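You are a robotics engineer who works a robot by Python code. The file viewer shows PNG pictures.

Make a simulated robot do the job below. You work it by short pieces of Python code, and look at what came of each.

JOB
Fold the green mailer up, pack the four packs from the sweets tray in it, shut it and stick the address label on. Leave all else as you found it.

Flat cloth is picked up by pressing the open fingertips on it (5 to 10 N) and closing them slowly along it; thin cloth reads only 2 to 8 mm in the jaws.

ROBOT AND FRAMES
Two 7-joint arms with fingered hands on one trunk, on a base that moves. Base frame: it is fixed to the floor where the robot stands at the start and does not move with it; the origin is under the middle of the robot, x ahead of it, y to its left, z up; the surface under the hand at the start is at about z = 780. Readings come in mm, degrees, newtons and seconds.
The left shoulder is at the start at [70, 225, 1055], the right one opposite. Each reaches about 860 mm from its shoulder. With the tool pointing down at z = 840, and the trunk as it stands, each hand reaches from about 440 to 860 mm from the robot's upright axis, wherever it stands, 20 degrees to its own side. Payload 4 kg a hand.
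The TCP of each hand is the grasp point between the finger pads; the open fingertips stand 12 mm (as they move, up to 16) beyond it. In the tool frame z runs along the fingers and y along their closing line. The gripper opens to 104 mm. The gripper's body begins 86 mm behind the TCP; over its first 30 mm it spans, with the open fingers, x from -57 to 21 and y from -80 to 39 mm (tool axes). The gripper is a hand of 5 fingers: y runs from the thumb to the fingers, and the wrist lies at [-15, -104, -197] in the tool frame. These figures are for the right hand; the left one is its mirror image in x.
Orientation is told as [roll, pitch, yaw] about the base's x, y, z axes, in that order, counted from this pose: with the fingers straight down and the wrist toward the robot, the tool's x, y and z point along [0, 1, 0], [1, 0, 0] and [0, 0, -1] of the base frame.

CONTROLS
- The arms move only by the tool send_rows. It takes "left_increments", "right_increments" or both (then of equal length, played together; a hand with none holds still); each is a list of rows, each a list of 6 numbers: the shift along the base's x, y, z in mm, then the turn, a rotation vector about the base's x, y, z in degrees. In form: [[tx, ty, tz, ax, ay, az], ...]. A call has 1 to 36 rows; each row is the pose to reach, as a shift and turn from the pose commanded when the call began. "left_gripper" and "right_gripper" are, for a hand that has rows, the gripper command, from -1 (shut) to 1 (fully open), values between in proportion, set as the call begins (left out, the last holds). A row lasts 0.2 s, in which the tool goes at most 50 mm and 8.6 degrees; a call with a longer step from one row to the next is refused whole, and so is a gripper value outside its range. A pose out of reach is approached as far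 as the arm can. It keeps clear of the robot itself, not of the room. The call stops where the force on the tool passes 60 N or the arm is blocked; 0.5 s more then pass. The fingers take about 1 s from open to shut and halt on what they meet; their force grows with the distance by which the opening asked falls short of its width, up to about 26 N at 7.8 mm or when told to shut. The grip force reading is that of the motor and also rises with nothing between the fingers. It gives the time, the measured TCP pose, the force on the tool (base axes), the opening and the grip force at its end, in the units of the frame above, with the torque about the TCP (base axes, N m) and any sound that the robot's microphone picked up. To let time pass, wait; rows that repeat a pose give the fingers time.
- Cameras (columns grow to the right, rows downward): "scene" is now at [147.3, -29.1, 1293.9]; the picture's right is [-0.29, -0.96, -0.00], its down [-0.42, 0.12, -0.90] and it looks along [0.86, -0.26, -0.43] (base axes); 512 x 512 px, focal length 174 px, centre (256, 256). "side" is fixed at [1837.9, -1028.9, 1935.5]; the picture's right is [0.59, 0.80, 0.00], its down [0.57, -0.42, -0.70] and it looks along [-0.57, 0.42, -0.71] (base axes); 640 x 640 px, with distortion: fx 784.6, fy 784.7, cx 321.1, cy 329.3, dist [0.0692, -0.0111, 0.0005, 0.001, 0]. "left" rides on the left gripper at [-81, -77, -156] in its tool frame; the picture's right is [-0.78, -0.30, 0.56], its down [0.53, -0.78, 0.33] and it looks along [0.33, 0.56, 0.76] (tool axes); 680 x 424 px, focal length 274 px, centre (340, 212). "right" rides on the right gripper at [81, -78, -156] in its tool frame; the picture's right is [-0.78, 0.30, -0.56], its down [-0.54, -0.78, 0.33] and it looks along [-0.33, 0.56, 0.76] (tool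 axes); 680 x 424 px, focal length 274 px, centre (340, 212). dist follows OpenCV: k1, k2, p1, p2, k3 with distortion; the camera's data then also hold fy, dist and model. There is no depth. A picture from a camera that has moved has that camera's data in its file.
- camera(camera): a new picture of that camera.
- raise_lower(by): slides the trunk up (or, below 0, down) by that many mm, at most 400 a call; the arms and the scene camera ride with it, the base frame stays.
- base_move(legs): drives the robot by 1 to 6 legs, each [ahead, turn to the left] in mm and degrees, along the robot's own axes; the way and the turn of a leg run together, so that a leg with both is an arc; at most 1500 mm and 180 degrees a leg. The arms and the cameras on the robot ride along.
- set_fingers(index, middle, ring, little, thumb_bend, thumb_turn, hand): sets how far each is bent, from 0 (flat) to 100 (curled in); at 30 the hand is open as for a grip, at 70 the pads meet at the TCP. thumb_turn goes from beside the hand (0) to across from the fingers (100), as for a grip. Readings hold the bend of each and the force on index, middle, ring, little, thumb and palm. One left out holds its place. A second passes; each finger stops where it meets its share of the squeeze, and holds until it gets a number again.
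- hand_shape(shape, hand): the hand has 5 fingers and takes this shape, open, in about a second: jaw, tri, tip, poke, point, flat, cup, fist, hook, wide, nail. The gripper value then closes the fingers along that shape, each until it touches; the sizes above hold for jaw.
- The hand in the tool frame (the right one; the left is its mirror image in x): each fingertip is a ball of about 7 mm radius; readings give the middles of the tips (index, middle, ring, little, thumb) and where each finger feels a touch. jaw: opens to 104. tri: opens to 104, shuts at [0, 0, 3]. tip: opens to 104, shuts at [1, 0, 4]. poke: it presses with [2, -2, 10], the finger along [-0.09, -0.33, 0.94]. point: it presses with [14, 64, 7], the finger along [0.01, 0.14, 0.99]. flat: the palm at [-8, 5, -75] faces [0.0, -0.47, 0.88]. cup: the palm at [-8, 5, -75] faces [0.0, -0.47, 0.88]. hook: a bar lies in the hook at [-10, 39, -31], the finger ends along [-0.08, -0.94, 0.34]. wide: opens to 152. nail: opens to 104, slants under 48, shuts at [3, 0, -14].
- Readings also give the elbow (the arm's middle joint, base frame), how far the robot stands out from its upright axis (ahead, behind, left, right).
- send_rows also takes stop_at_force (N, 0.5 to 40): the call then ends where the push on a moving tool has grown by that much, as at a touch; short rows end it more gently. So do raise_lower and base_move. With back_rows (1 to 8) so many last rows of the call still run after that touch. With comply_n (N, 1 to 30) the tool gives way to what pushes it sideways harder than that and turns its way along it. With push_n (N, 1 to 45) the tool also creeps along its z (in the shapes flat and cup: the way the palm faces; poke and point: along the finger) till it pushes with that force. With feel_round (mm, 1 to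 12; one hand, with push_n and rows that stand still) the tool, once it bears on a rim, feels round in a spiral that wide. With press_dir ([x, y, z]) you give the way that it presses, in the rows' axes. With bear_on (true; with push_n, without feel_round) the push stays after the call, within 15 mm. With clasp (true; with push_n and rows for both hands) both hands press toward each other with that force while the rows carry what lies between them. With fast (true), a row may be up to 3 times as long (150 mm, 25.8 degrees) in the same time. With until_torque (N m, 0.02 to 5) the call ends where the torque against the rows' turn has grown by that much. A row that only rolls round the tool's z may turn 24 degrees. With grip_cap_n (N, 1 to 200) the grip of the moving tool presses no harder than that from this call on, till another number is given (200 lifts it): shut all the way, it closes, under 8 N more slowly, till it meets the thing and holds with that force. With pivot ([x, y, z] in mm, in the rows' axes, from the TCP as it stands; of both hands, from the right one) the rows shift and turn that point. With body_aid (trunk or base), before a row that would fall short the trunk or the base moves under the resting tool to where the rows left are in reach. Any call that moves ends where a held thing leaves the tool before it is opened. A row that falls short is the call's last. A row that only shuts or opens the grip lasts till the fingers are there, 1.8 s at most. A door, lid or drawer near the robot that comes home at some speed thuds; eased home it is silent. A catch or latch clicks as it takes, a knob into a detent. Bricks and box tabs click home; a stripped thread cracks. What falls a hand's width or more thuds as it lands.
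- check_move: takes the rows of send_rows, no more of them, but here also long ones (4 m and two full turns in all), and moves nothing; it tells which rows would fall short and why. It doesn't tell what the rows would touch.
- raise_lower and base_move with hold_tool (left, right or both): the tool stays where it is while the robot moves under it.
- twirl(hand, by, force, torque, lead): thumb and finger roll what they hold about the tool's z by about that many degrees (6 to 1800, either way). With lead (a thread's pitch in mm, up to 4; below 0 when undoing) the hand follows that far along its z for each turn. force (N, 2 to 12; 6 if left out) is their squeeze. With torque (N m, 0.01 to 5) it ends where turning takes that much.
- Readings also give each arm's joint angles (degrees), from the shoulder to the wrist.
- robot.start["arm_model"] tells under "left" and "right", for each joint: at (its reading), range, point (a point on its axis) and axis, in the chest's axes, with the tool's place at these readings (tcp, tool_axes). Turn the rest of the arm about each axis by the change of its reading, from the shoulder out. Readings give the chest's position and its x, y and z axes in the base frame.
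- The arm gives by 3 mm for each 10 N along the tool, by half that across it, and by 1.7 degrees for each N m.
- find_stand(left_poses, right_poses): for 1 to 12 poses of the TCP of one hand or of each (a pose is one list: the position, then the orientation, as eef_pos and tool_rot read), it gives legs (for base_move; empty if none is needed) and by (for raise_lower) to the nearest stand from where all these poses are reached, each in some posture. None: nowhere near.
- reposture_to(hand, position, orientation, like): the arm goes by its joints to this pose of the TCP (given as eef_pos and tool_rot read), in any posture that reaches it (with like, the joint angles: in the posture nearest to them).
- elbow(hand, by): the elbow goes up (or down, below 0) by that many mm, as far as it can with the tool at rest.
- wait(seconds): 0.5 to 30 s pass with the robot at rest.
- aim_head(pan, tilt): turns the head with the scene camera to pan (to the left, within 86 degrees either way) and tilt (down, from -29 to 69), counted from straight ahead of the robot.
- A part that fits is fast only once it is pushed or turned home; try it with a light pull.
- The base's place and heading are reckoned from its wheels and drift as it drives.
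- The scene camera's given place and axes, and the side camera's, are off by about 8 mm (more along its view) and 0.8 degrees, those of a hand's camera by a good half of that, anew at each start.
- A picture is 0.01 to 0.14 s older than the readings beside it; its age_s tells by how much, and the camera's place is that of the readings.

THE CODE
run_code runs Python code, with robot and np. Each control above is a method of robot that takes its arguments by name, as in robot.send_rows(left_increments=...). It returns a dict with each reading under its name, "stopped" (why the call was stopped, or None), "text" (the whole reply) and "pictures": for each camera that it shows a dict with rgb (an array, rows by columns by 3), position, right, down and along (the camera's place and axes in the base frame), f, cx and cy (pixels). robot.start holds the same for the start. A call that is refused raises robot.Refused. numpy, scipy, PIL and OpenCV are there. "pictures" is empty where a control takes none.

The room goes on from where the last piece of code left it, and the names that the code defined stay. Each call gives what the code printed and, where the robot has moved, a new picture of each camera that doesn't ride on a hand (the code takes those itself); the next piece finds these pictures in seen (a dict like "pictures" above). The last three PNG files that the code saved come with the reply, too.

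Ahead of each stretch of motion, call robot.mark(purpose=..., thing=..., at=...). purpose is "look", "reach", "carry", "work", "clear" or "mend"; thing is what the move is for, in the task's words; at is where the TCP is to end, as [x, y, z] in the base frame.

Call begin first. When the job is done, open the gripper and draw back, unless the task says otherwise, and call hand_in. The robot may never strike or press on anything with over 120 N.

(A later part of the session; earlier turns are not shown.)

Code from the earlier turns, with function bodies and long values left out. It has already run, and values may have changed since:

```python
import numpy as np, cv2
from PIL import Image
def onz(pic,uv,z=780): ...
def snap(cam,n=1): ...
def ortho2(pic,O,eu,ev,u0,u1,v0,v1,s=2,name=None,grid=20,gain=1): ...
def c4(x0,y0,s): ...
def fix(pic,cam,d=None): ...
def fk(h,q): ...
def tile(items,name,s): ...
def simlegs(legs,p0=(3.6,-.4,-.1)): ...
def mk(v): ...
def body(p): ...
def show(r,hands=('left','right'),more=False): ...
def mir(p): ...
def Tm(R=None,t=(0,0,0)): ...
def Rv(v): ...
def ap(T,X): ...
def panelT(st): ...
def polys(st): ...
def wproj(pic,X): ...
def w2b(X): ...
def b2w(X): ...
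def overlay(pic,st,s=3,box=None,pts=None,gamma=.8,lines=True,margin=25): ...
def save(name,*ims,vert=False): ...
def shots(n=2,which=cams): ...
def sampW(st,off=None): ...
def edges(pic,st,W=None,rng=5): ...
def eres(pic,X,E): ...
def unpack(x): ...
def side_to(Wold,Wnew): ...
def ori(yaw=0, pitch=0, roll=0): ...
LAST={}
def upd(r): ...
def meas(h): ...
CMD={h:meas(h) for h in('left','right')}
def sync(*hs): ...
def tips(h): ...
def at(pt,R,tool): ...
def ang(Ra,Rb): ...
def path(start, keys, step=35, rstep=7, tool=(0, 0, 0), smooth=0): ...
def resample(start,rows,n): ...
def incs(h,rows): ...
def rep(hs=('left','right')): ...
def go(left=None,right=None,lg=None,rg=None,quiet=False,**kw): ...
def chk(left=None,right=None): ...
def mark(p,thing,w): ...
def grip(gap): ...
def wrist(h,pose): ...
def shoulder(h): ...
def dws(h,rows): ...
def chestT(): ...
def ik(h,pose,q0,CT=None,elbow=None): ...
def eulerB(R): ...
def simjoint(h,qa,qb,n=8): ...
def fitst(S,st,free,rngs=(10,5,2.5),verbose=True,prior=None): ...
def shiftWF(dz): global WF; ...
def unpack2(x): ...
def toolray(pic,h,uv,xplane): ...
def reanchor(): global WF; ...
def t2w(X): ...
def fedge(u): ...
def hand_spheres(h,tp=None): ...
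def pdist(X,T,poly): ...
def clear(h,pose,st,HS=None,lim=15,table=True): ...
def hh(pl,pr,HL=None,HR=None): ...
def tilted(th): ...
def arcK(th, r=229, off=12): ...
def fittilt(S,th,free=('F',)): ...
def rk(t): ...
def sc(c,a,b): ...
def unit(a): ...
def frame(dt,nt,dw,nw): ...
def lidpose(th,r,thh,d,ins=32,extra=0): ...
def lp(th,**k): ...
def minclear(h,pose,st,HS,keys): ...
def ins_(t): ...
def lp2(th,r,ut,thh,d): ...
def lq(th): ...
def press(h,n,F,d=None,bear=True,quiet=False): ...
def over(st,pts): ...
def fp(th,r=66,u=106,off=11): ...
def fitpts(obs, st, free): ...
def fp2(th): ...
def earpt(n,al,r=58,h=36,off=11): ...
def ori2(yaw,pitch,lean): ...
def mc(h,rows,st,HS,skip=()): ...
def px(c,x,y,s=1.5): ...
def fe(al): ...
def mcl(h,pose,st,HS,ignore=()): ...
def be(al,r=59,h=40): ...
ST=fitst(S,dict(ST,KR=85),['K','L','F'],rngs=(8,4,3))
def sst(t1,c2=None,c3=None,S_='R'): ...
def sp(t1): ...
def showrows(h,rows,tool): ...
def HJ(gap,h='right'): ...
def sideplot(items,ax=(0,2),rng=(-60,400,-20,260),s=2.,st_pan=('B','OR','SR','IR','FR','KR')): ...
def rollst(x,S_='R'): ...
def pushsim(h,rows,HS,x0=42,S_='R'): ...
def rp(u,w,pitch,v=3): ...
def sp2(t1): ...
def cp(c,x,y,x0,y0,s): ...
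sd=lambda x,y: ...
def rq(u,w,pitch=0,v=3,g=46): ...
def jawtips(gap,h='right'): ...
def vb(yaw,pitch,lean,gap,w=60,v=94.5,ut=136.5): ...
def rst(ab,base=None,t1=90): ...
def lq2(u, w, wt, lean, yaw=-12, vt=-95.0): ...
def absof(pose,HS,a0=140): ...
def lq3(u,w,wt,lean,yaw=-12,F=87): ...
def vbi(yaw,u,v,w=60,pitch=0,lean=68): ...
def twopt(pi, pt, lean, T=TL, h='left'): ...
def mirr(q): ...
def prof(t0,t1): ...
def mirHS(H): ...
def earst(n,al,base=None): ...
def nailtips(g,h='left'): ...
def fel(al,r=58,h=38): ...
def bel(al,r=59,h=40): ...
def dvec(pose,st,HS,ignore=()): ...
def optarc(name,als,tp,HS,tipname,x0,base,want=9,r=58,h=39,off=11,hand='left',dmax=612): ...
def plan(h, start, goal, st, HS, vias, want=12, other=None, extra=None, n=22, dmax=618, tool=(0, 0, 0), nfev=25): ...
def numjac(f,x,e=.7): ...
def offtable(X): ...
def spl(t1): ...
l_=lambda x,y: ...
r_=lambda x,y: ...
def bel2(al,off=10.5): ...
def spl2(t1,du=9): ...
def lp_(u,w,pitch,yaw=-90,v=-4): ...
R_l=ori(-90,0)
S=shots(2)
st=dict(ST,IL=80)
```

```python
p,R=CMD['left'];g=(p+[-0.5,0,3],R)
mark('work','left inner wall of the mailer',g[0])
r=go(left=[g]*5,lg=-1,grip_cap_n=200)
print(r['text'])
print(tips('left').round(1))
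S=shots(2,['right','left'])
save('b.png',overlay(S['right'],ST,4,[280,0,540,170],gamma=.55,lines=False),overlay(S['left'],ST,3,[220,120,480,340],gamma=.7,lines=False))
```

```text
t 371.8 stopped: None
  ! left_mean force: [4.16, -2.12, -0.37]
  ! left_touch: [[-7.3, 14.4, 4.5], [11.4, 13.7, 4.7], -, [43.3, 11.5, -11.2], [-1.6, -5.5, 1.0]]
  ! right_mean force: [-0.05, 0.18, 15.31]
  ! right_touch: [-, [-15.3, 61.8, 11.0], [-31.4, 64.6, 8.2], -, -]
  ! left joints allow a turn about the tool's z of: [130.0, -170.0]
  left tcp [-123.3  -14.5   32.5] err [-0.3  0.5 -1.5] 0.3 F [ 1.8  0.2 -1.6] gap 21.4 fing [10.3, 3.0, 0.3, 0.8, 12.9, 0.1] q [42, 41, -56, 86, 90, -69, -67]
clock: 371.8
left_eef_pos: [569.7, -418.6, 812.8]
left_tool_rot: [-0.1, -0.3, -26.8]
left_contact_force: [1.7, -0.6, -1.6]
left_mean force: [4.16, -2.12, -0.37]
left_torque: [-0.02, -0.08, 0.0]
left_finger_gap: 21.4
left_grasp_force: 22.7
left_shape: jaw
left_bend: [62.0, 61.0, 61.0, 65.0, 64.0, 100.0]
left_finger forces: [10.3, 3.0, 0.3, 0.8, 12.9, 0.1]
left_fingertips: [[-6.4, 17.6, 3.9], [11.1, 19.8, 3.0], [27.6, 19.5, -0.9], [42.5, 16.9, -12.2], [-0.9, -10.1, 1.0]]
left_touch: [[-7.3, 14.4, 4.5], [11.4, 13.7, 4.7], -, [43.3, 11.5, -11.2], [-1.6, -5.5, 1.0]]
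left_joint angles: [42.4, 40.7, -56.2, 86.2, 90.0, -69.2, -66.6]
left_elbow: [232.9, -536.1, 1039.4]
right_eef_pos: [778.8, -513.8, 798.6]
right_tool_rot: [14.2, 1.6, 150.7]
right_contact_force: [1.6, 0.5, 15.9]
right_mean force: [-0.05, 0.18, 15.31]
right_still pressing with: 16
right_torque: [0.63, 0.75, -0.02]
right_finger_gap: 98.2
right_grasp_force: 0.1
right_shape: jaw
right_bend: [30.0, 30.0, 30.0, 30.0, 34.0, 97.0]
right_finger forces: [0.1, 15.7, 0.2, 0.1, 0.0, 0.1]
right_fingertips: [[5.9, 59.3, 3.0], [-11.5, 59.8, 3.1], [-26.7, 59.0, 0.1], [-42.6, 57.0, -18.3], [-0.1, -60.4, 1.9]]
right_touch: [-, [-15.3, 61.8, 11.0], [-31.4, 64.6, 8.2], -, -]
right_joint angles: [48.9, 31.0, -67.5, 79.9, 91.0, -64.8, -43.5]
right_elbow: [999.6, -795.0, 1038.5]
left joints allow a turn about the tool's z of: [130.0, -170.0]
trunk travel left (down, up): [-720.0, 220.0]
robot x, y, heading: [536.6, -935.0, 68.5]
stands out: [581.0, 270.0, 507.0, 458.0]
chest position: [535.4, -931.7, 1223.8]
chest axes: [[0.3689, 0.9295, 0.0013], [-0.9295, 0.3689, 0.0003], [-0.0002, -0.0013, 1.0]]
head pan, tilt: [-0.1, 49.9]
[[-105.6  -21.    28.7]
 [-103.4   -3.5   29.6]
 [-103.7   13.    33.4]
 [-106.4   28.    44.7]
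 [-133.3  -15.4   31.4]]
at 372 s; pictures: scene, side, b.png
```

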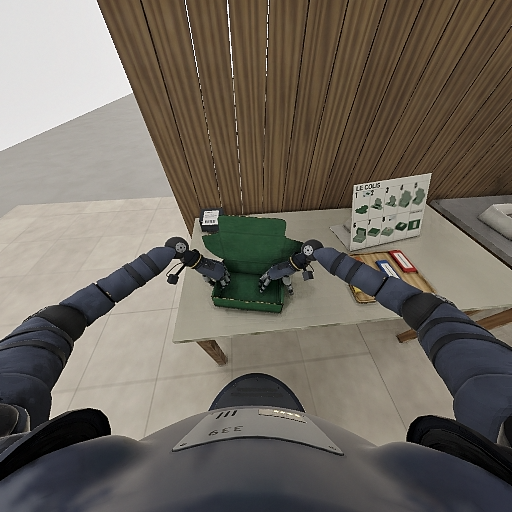

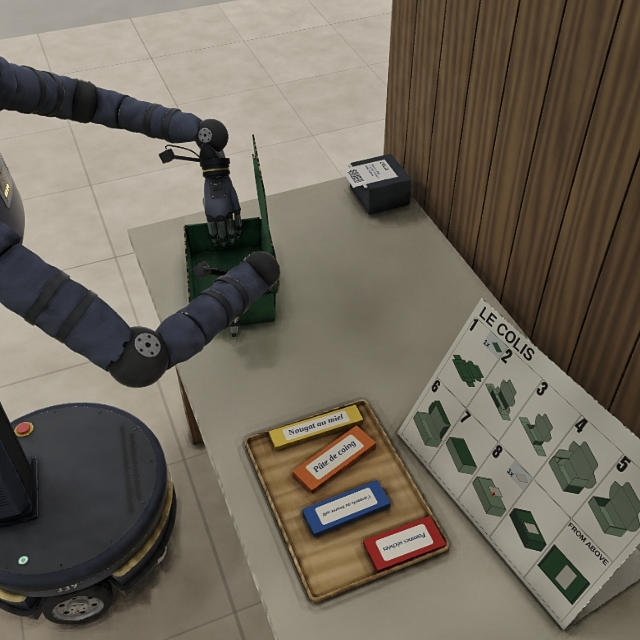

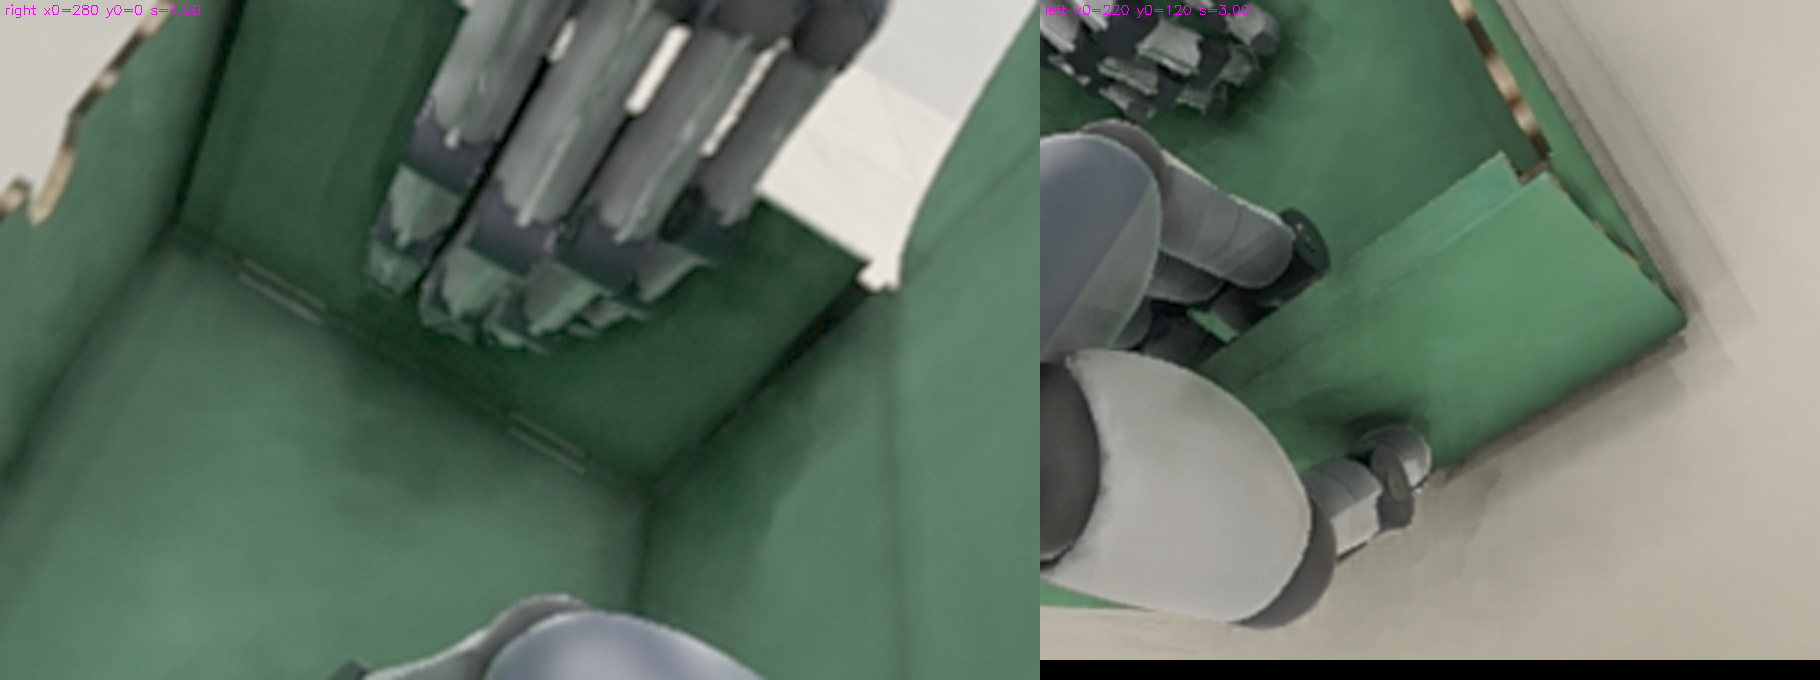

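```python
S=shots(3,['right','left'])
save('b.png',overlay(S['right'],ST,5,[280,0,540,170],gamma=.55,lines=False))
save('c.png',overlay(S['left'],ST,4,[220,100,480,340],gamma=.7,lines=False),overlay(S['left'],ST,4,[220,100,460,340],gamma=.7,lines=True))
r=robot.camera(camera='right');print(r.keys()); print(r['text'][:600])
```

```text
dict_keys(['stopped', 'text', 'taken', 'pictures'])
taken
at 372 s; pictures: b.png, c.png
```

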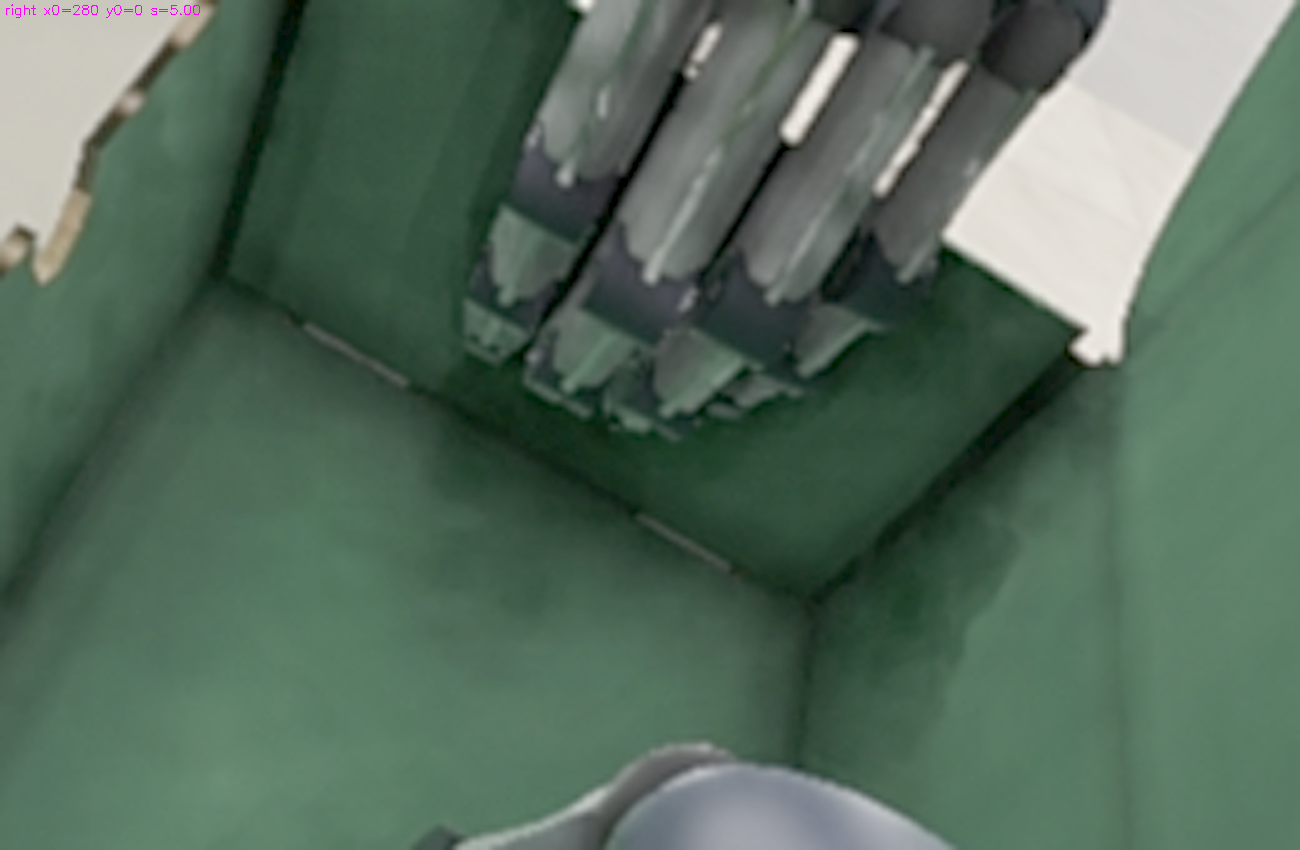

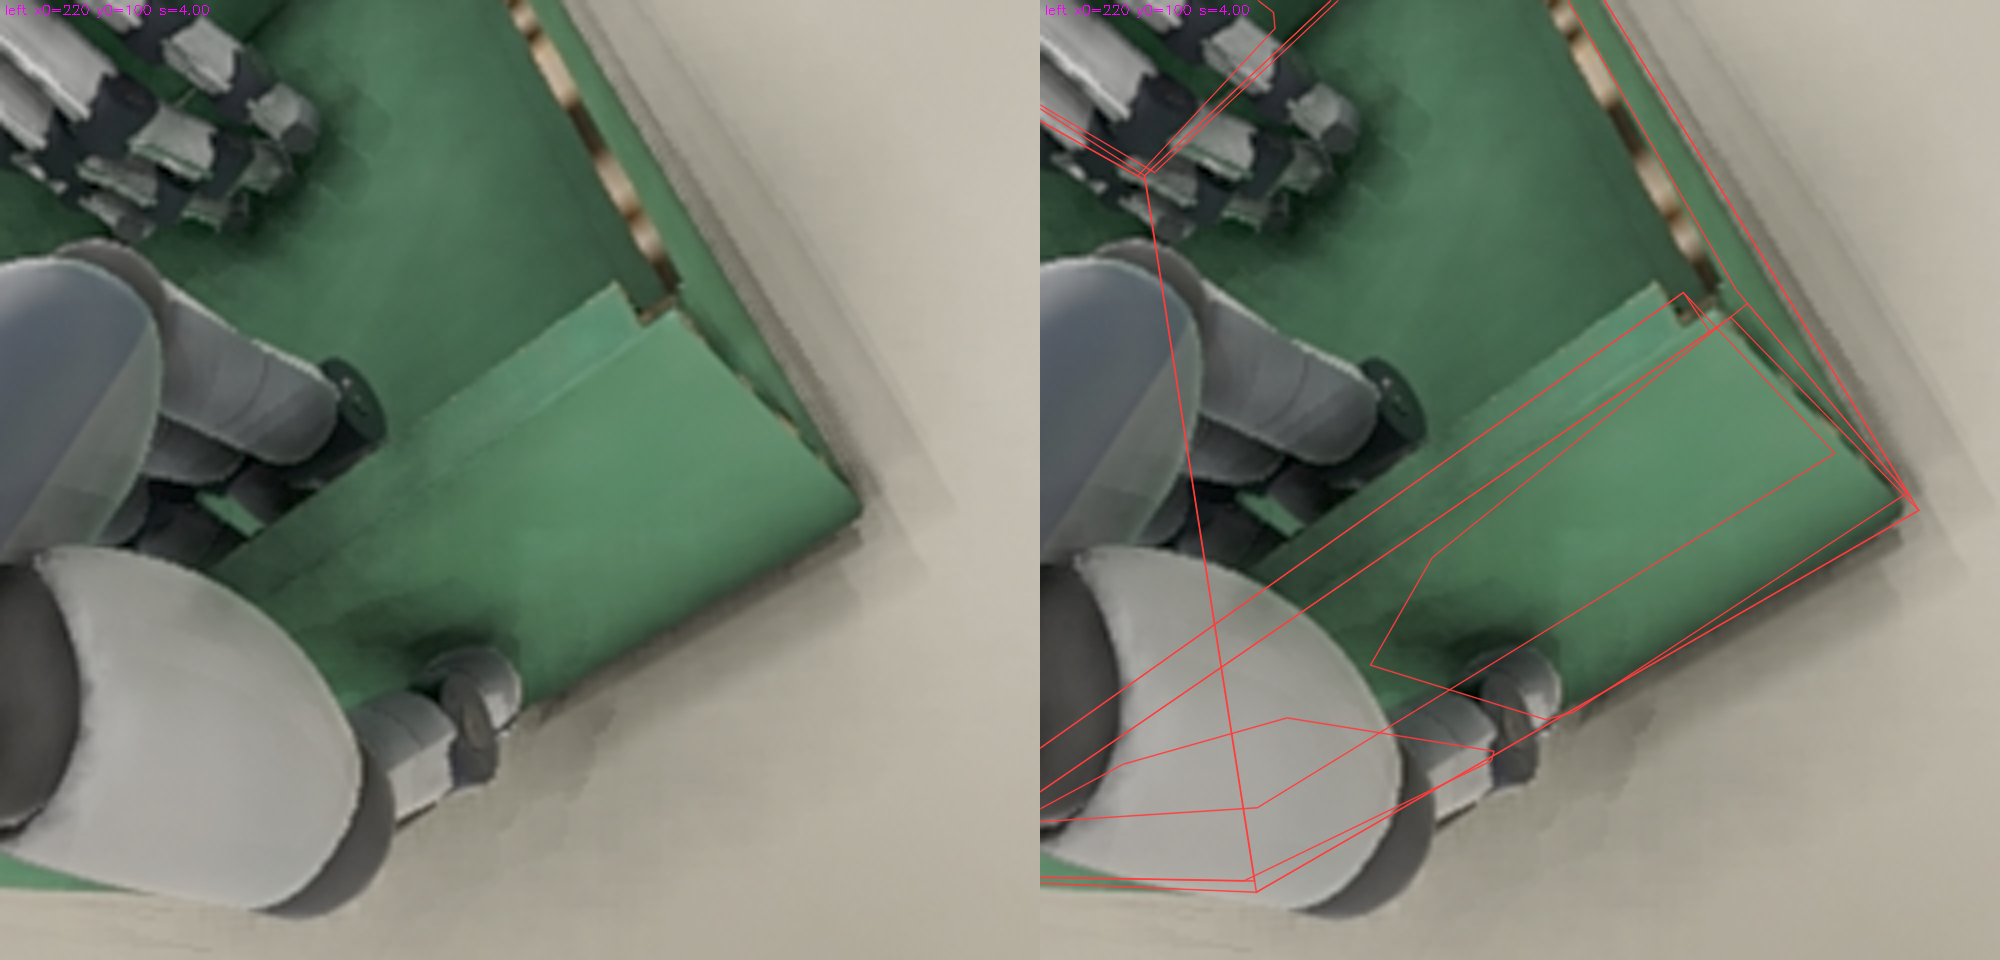

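```python
mark('work','left inner wall of the mailer, tabs into the slots',CMD['left'][0]-[0,0,5])
press('left',7,10,bear=False)
print(LAST['text'])
print(tips('left').round(1))
import time;time.sleep(.3)
S=shots(3,['right','left'])
save('b.png',overlay(S['right'],ST,5,[280,0,540,170],gamma=.55,lines=False))
for (x,y) in [(305,325),(408,384),(640,515),(730,568)]:
    pic,uv=cp('right',x,y,280,0,5)
    print((x,y),b2w(onz(pic,uv,w2b(np.array([0,0,3.]))[2])).round(1))
```

```text
t 374.1 stopped: None
  ! left_mean force: [-3.75, 1.24, 8.83]
  ! left_touch: [[-6.5, 8.0, 2.6], [11.4, 8.4, 1.8], [28.0, 7.6, -0.4], [42.6, 7.8, -11.6], [-1.6, -2.1, 1.4]]
  ! right_mean force: [0.91, 0.23, 16.09]
  ! right_touch: [-, [-15.1, 60.9, 11.1], -, -, -]
  ! left joints allow a turn about the tool's z of: [130.0, -170.0]
  left tcp [-124.6  -13.6   31.5] err [0. 0. 0.] 0.0 F [-4.2 -1.4 10.5] gap 12.0 fing [12.5, 4.2, 1.2, 1.1, 23.1, 0.0] q [42, 41, -56, 86, 90, -69, -67]
clock: 374.1
left_eef_pos: [568.9, -417.1, 811.8]
left_tool_rot: [0.0, 0.0, -26.8]
left_contact_force: [-4.4, 0.7, 10.5]
left_mean force: [-3.75, 1.24, 8.83]
left_torque: [-0.04, -0.05, -0.09]
left_finger_gap: 12.0
left_grasp_force: 25.7
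left_shape: jaw
left_bend: [67.0, 67.0, 66.0, 67.0, 67.0, 100.0]
left_finger forces: [12.5, 4.2, 1.2, 1.1, 23.1, 0.0]
left_fingertips: [[-7.1, 12.6, 3.2], [11.1, 13.3, 2.5], [27.3, 14.0, -1.1], [41.7, 12.5, -11.6], [-1.4, -6.3, 1.5]]
left_touch: [[-6.5, 8.0, 2.6], [11.4, 8.4, 1.8], [28.0, 7.6, -0.4], [42.6, 7.8, -11.6], [-1.6, -2.1, 1.4]]
left_joint angles: [42.4, 40.6, -56.2, 85.8, 89.8, -69.2, -66.8]
left_elbow: [231.8, -534.8, 1041.3]
right_eef_pos: [778.7, -514.2, 799.3]
right_tool_rot: [14.1, 1.8, 150.6]
right_contact_force: [2.2, 0.7, 16.4]
right_mean force: [0.91, 0.23, 16.09]
right_still pressing with: 16
right_torque: [0.65, 0.77, -0.06]
right_finger_gap: 98.8
right_grasp_force: 0.1
right_shape: jaw
right_bend: [30.0, 30.0, 30.0, 30.0, 34.0, 97.0]
right_finger forces: [0.0, 16.4, 0.0, 0.0, 0.1, 0.0]
right_fingertips: [[5.9, 59.3, 3.0], [-11.1, 59.3, 4.2], [-26.7, 59.0, 0.1], [-42.6, 57.0, -18.3], [-0.1, -60.4, 1.9]]
right_touch: [-, [-15.1, 60.9, 11.1], -, -, -]
right_joint angles: [48.9, 31.1, -67.5, 79.9, 90.9, -64.7, -43.4]
right_elbow: [999.6, -795.0, 1038.5]
left joints allow a turn about the tool's z of: [130.0, -170.0]
trunk travel left (down, up): [-720.0, 220.0]
robot x, y, heading: [536.6, -935.0, 68.4]
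stands out: [580.0, 270.0, 508.0, 458.0]
chest position: [533.8, -932.2, 1224.6]
chest axes: [[0.369, 0.9294, 0.0025], [-0.9294, 0.369, -0.0002], [-0.0011, -0.0022, 1.0]]
head pan, tilt: [-0.1, 49.9]
[[-112.   -20.7   28.3]
 [-111.3   -2.5   29. ]
 [-110.6   13.7   32.6]
 [-112.1   28.1   43.1]
 [-130.9  -15.    30. ]]
(305, 325) [-122.4  -58.9    3. ]
(408, 384) [-122.1  -32.5    3. ]
(640, 515) [-122.    29.8    3. ]
(730, 568) [-121.2   55.3    3. ]
at 374 s; pictures: scene, side, b.png
```

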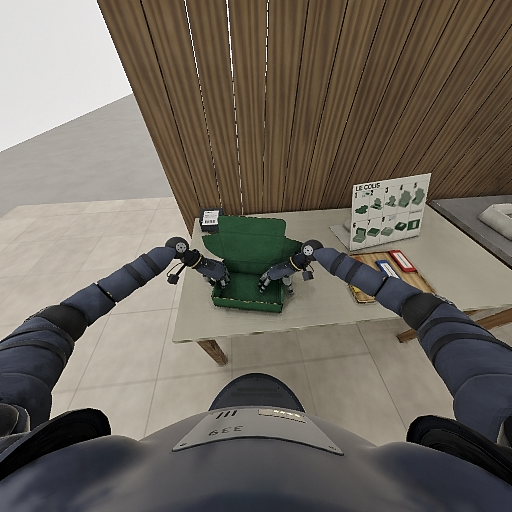

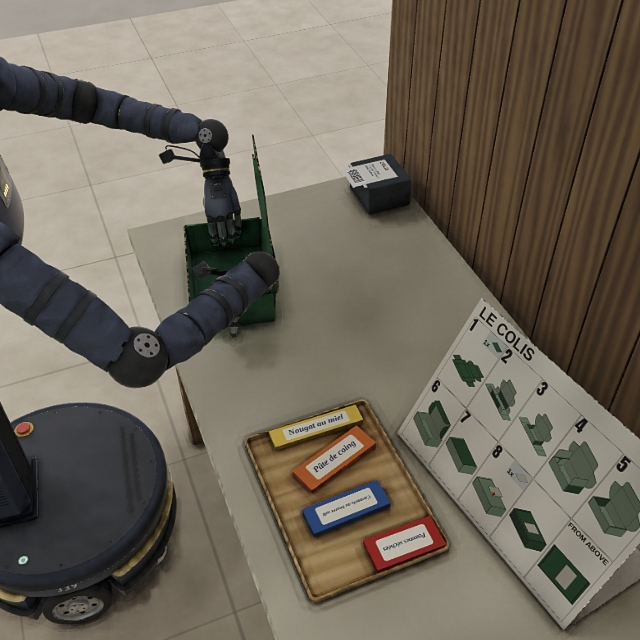

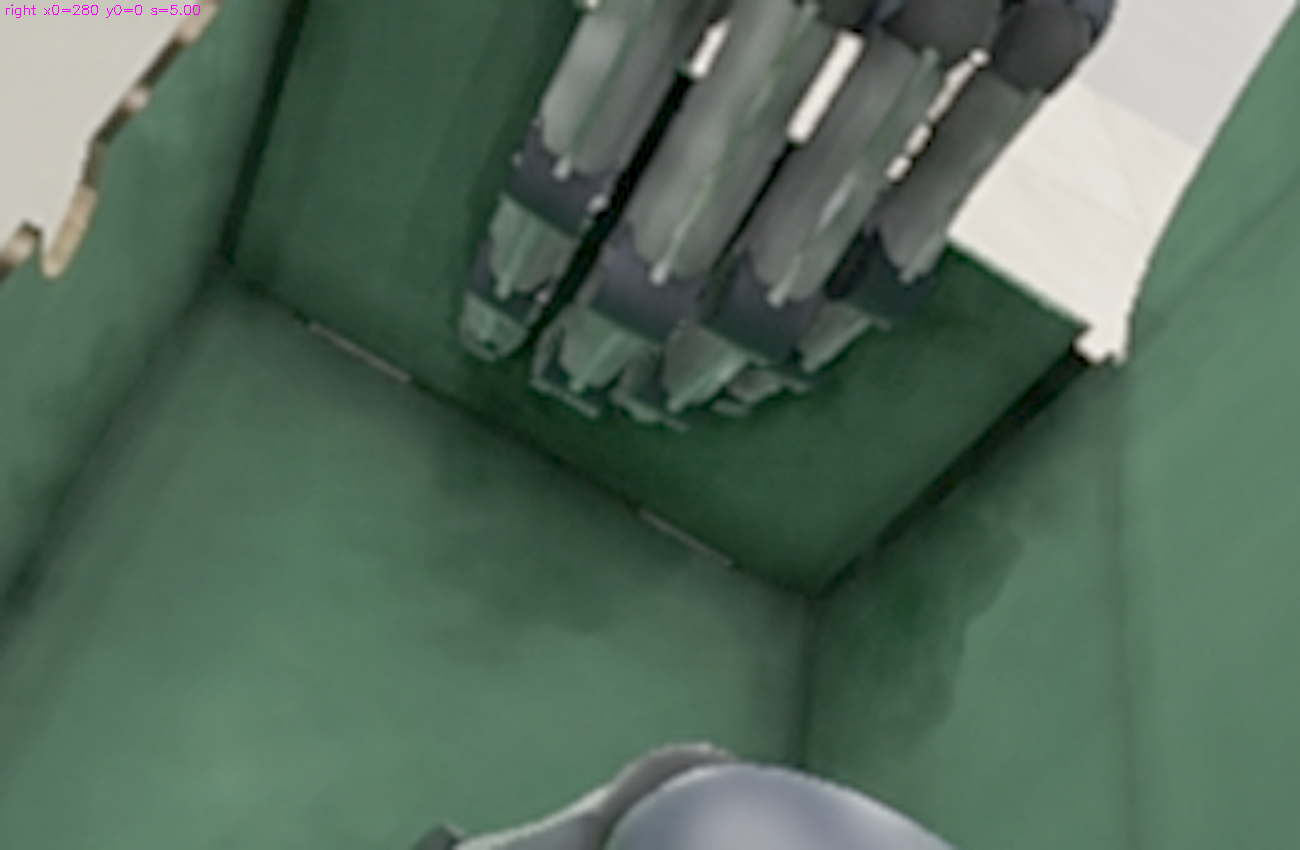

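```python
from scipy.ndimage import map_coordinates
def prof(im,p,q,s=5,half=30):
    p,q=np.array(p,float),np.array(q,float);d=unit(q-p);n=np.array([-d[1],d[0]])
    t=np.linspace(.15,.85,40);o=np.arange(-half,half+1)
    X=p+(q-p)*t[:,None,None]+n*o[None,:,None]
    return np.stack([map_coordinates(im[...,c].astype(float),[X[...,1],X[...,0]],order=1).mean(0) for c in range(3)],1)
A=np.array(Image.open('a.png'));B=np.array(Image.open('b.png'))
lin=lambda x:((x/255.)**(1/.55))**2.2
for nm,im,p,q in[('before F',A,(285,371),(392,431)),('before K',A,(629,567),(727,620)),('now F',B,(310,323),(410,380)),('now K',B,(643,513),(735,565))]:
    P_=lin(prof(im,p,q));G=P_[:,1];Rr=P_[:,0]
    k=np.median((Rr/G)[np.r_[0:12,49:61]]);ex=Rr-k*G
    wall=G[8:16].mean()
    print(nm,'k',round(k,2),'excess red',round(ex[18:43].sum()/5*1e3,2),'wallG',round(wall*1e3,2),'floorG',round(G[45:53].mean()*1e3,2),'ratio',round(ex[18:43].sum()/5/wall,2))
    print((Rr[15:46:2]*1e3).round(1))
```

```text
before F k 0.28 excess red 20.87 wallG 5.16 floorG 7.35 ratio 4.05
[ 0.8  0.6  0.7  1.3  3.7  9.8 18.9 24.7 21.4 12.3  4.9  1.6  0.7  0.7
  1.2  1.7]
before K k 0.3 excess red 6.79 wallG 4.53 floorG 9.83 ratio 1.5
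[ 0.4  0.3  0.3  0.8  2.6  6.9 12.2 13.9 10.   4.8  2.   1.1  1.2  1.7
  2.3  2.8]
now F k 0.2 excess red 6.43 wallG 4.43 floorG 5.95 ratio 1.45
[0.7 0.6 0.4 0.4 0.5 1.2 3.  5.5 6.6 5.2 3.  1.7 1.2 1.1 1.2 1.3]
now K k 0.13 excess red 2.75 wallG 2.57 floorG 5.01 ratio 1.07
[0.2 0.2 0.1 0.1 0.1 0.2 0.8 2.  2.9 2.6 1.6 0.9 0.7 0.7 0.8 0.8]
at 374 s; pictures: none, as the robot has not moved
```

```python
S=shots(6,['right','left'])
save('a.png',overlay(S['right'],ST,14,[455,30,525,95],gamma=.6,lines=False),overlay(S['left'],ST,14,[345,150,410,215],gamma=.7,lines=False))
save('b.png',overlay(S['left'],ST,7,[225,20,400,140],gamma=.6,lines=False))
print(b2w(S['left']['position']),b2w(S['right']['position']))
import glob;print(sorted(glob.glob('*.png'))); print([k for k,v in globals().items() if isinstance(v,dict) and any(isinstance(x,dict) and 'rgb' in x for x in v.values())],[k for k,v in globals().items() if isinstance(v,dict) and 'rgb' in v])
```

```text
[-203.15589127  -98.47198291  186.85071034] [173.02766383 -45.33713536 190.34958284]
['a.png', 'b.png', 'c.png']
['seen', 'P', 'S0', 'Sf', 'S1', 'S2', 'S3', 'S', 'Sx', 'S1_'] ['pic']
at 374 s; pictures: a.png, b.png
```

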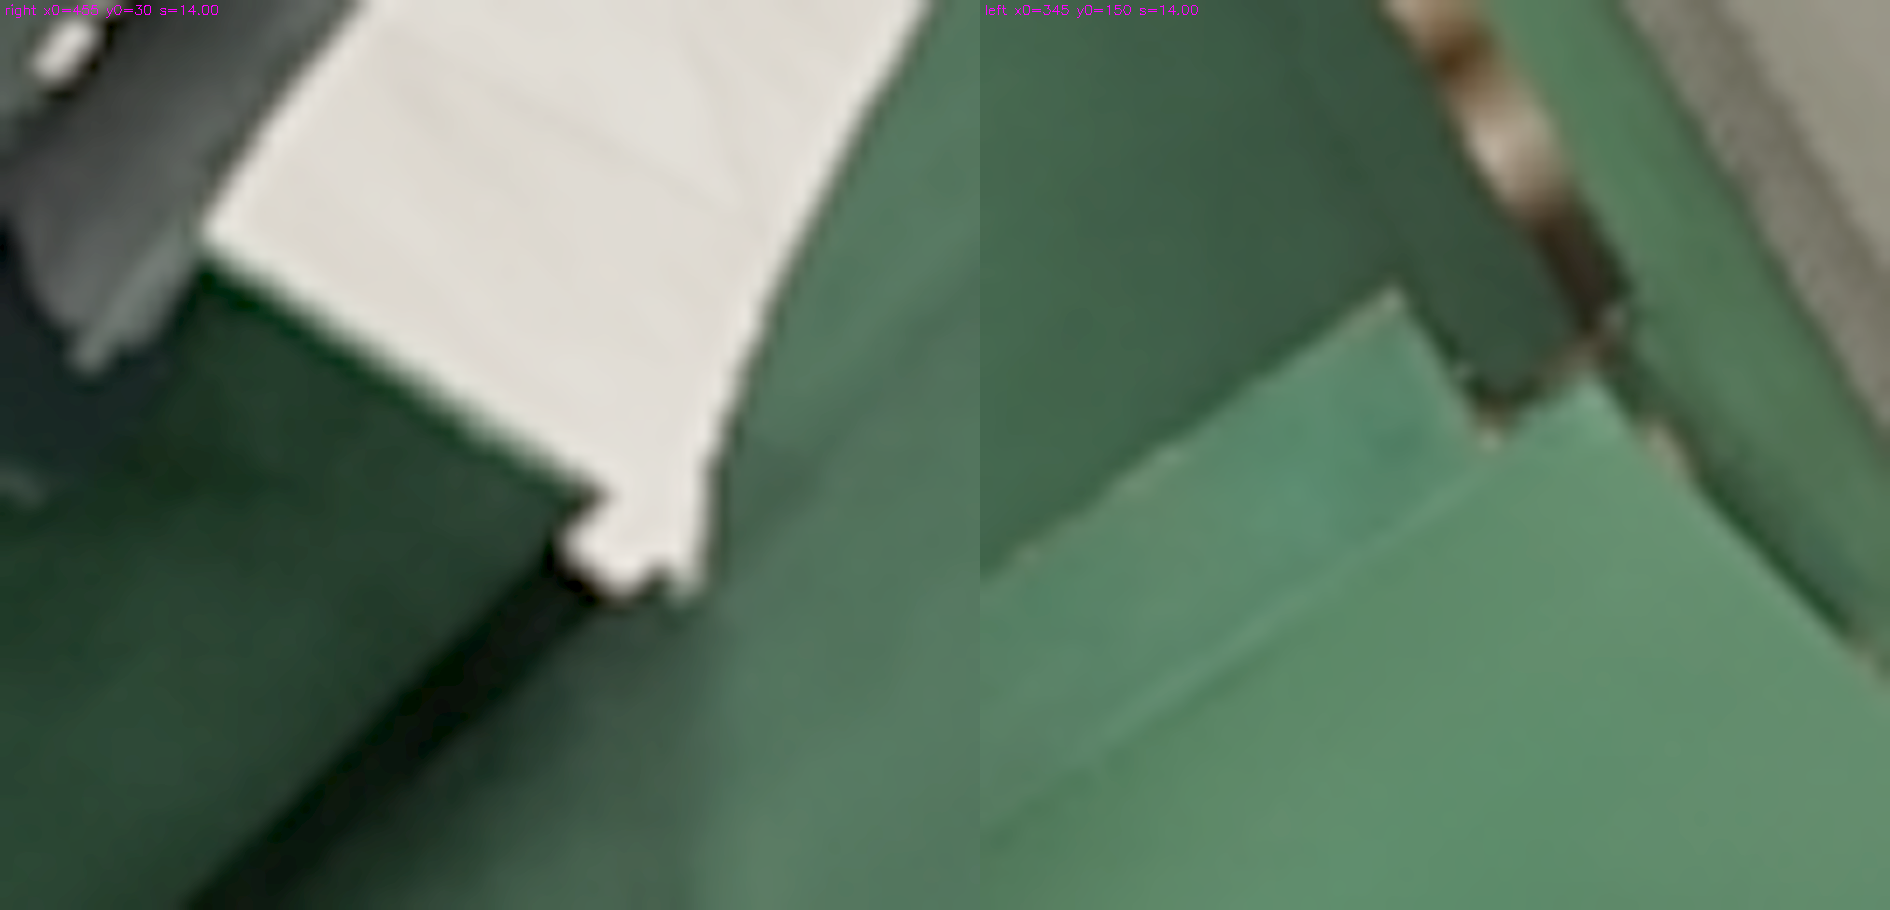

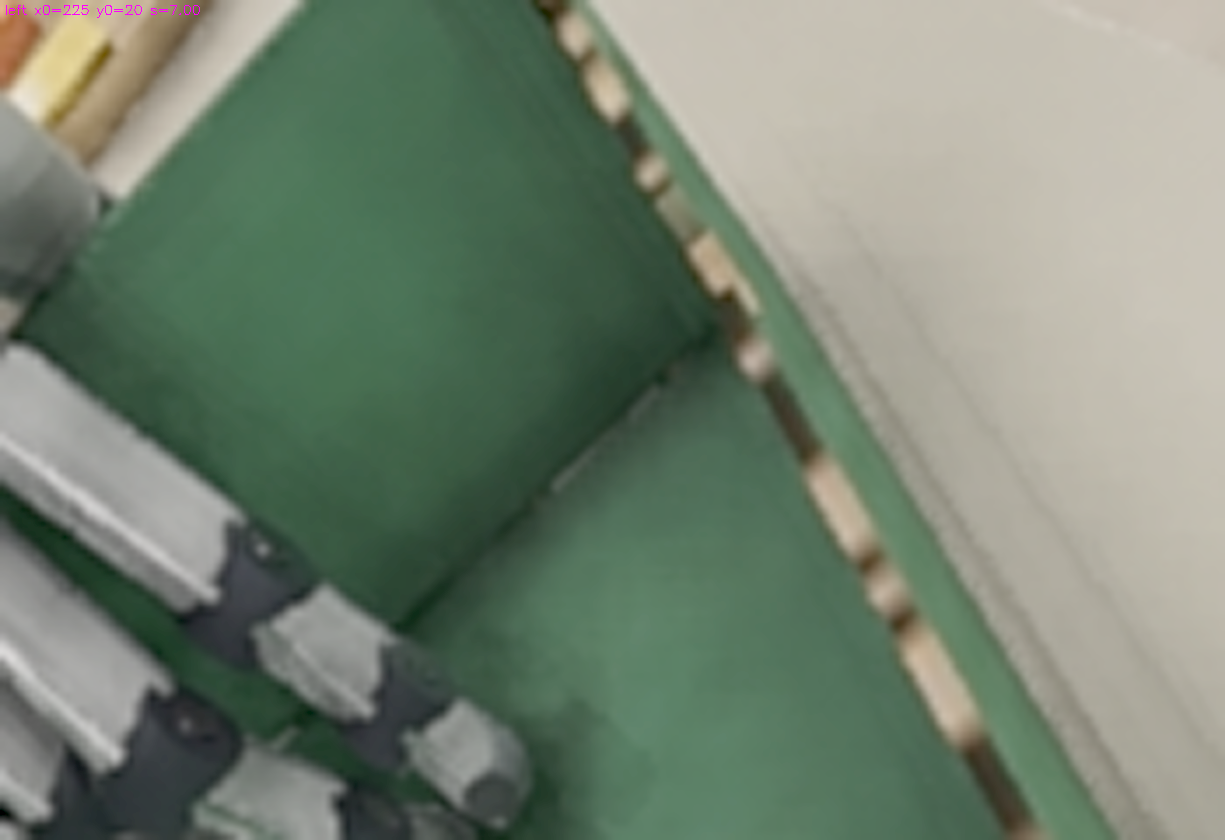

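```python
SA=S
print(jawtips(34,'left').round(1))
p,R=meas('left');R=ori(-90,0)
jt=jawtips(34,'left');yy=jt[:2,1].mean()
g1=(np.array([p[0]+1,-12,p[2]+3]),R);g2=(np.array([p[0]-1,-10,96.]),R);g3=(np.array([-117.3-yy,-8,97.]),R)
rows=[(p+[0,0,1],R)]+path((p,R),[g1,g2,g3],step=22,smooth=4)+[g3]
mark('reach','top of the left inner wall of the mailer',g3[0])
r=go(left=rows,lg=grip(34))
if r['stopped']: print(r['text'])
print(tips('left').round(1))
time.sleep(.3)
S=shots(6,['right','left']);SB=S
save('a.png',overlay(S['right'],ST,5,[280,0,540,170],gamma=.55,lines=False))
save('b.png',overlay(S['left'],ST,3,[200,40,480,340],gamma=.7,lines=False))
```

```text
[[ -6.   24.    3.7]
 [ 11.   24.    4. ]
 [ 27.3  25.    0. ]
 [ 42.3  25.4 -14.3]
 [ -0.  -25.    2.7]]
t 375.7 stopped: None
  ! right_touch: [-, [-14.8, 61.8, 11.0], -, -, -]
  ! left joints allow a turn about the tool's z of: [130.0, -140.0]
  left tcp [-142.4   -7.    96.9] err [-1.1  1.  -0.1] 0.3 F [-0.1 -0.3  0.3] gap 34.4 fing [0.0, 0.0, 0.1, 0.0, 0.0, 0.1] q [47, 44, -53, 90, 93, -76, -63]
[[-118.5  -12.7   93.1]
 [-118.4    4.1   93.2]
 [-117.4   20.9   96. ]
 [-116.5   35.4  108.8]
 [-166.8   -7.3   94.4]]
at 376 s; pictures: scene, side, a.png, b.png
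```

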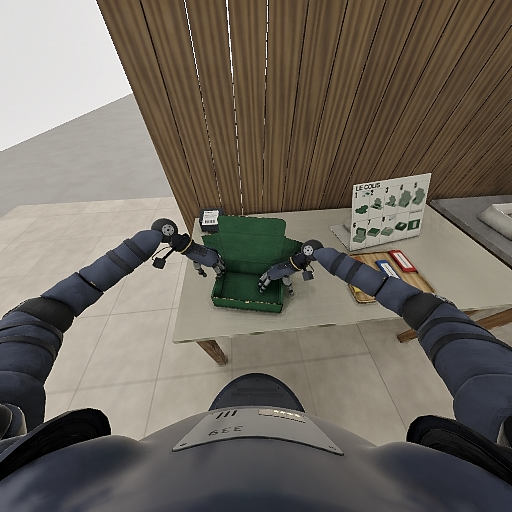

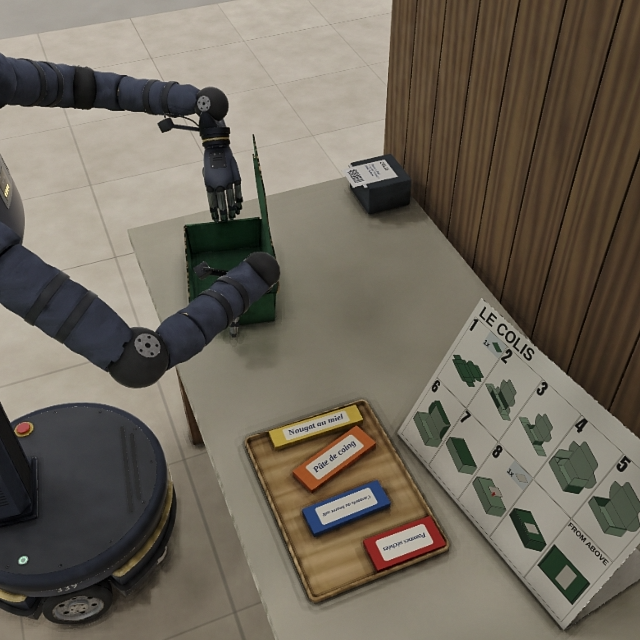

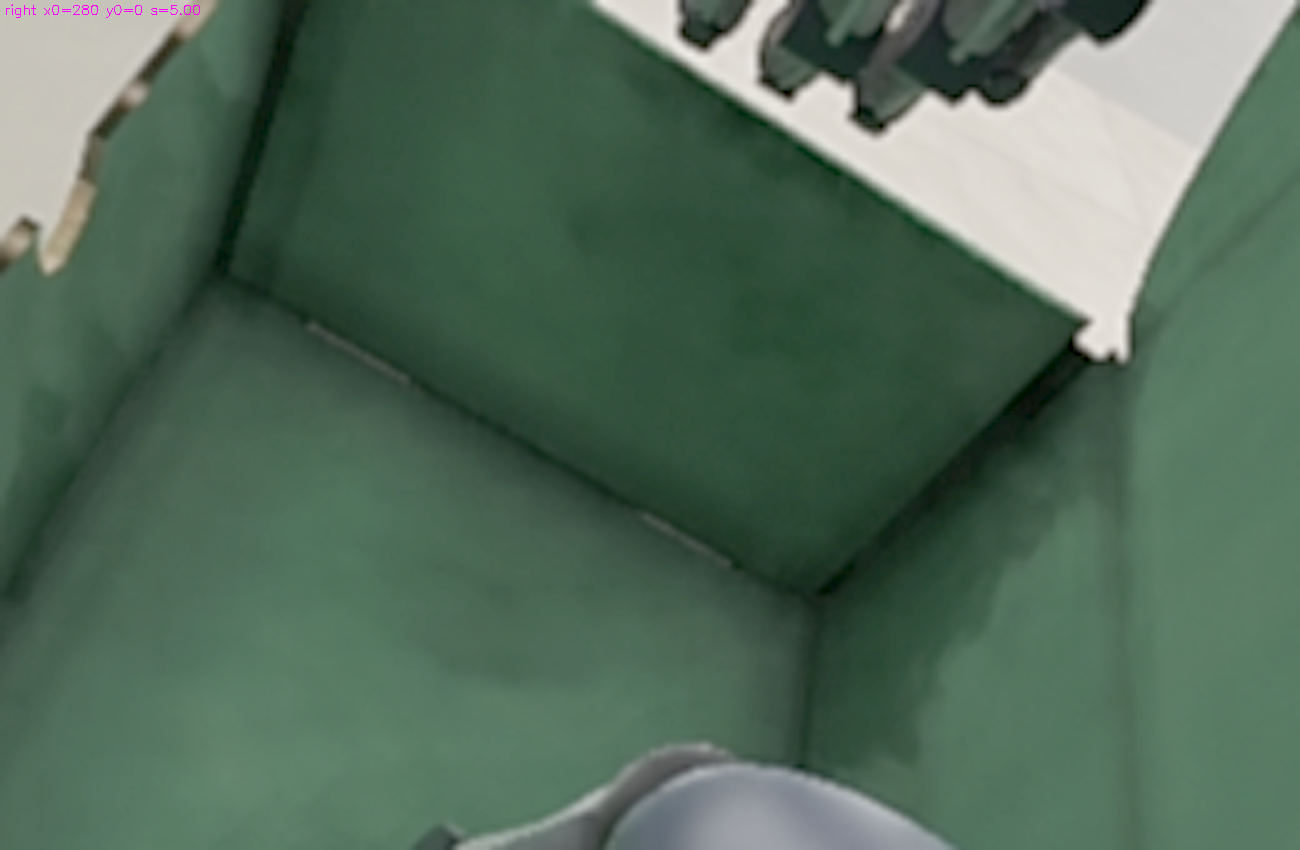

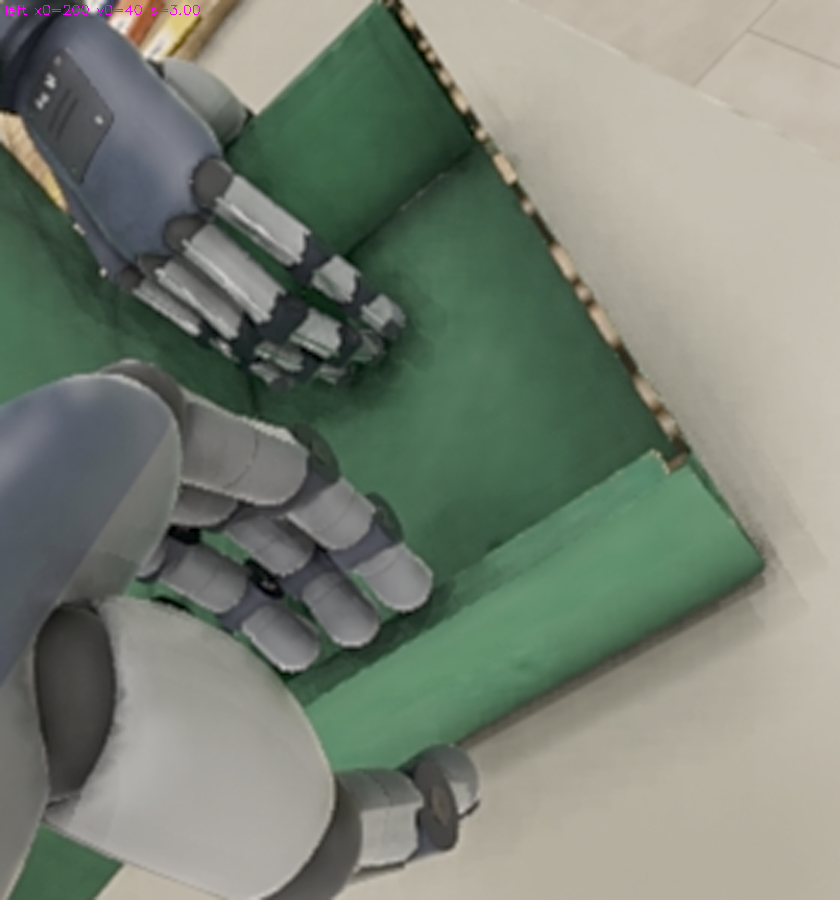

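```python
mark('work','top of the left inner wall of the mailer, tabs into the slots',CMD['left'][0]-[0,0,12])
press('left',10,25,bear=True)
print(LAST['text'])
print(tips('left').round(1))
time.sleep(.3)
S=shots(6,['right','left']);SC=S
save('a.png',overlay(S['right'],ST,5,[280,0,540,170],gamma=.55,lines=False))
save('b.png',overlay(S['left'],ST,3,[200,40,480,340],gamma=.7,lines=False))
```

```text
t 378.2 stopped: None
  ! left_mean force: [-0.06, -3.73, 19.34]
  ! left_touch: [-, [7.2, 18.4, 10.0], -, -, -]
  ! right_mean force: [1.16, 1.1, 15.11]
  ! right_touch: [-, [-16.0, 61.7, 10.6], -, -, -]
  ! left joints allow a turn about the tool's z of: [130.0, -160.0]
  ! heard: click, click
  left tcp [-138.1   -7.1   89.6] err [0. 0. 0.] 0.0 F [-0.2 -5.5 25.8] gap 34.1 fing [0.1, 26.7, 0.0, 0.0, 0.0, 0.1] q [46, 43, -53, 89, 93, -74, -65]
clock: 378.2
left_eef_pos: [559.8, -405.3, 869.9]
left_tool_rot: [0.6, -1.1, -26.9]
left_contact_force: [-2.7, -4.8, 25.8]
left_mean force: [-0.06, -3.73, 19.34]
left_still pressing with: 25
left_torque: [-0.09, -0.49, -0.12]
left_finger_gap: 34.1
left_grasp_force: 0.1
left_shape: jaw
left_bend: [58.0, 61.0, 57.0, 57.0, 56.0, 100.0]
left_finger forces: [0.1, 26.7, 0.0, 0.0, 0.0, 0.1]
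left_fingertips: [[-5.8, 22.3, 3.8], [11.1, 20.7, 2.2], [27.8, 25.0, 0.7], [42.3, 26.0, -12.1], [-0.3, -24.4, 2.5]]
left_touch: [-, [7.2, 18.4, 10.0], -, -, -]
left_joint angles: [45.7, 43.4, -52.6, 88.9, 93.4, -74.3, -65.1]
left_elbow: [220.4, -528.9, 1059.1]
right_eef_pos: [779.5, -516.3, 799.4]
right_tool_rot: [13.9, 1.7, 150.4]
right_contact_force: [1.4, 1.9, 15.9]
right_mean force: [1.16, 1.1, 15.11]
right_still pressing with: 16
right_torque: [0.63, 0.69, -0.18]
right_finger_gap: 98.8
right_grasp_force: 0.1
right_shape: jaw
right_bend: [30.0, 30.0, 30.0, 30.0, 34.0, 97.0]
right_finger forces: [0.0, 14.8, 0.0, 0.0, 0.0, 0.0]
right_fingertips: [[5.9, 59.3, 3.0], [-12.3, 60.1, 3.5], [-26.7, 59.0, 0.1], [-42.6, 57.0, -18.3], [-0.1, -60.4, 1.9]]
right_touch: [-, [-16.0, 61.7, 10.6], -, -, -]
right_joint angles: [48.7, 31.0, -67.5, 79.8, 90.7, -64.4, -43.3]
right_elbow: [999.6, -794.0, 1038.3]
left joints allow a turn about the tool's z of: [130.0, -160.0]
trunk travel left (down, up): [-720.0, 220.0]
robot x, y, heading: [536.6, -935.0, 68.5]
stands out: [577.0, 270.0, 520.0, 459.0]
chest position: [535.0, -935.3, 1224.5]
chest axes: [[0.3688, 0.9295, 0.0046], [-0.9295, 0.3688, 0.0008], [-0.0009, -0.0046, 1.0]]
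head pan, tilt: [-0.1, 49.9]
heard: click, click
[[-115.7  -12.9   86.1]
 [-117.3    3.9   87.9]
 [-113.    20.6   89.6]
 [-112.2   35.   102.6]
 [-162.4   -7.3   86.6]]
at 378 s; pictures: scene, side, a.png, b.png
```

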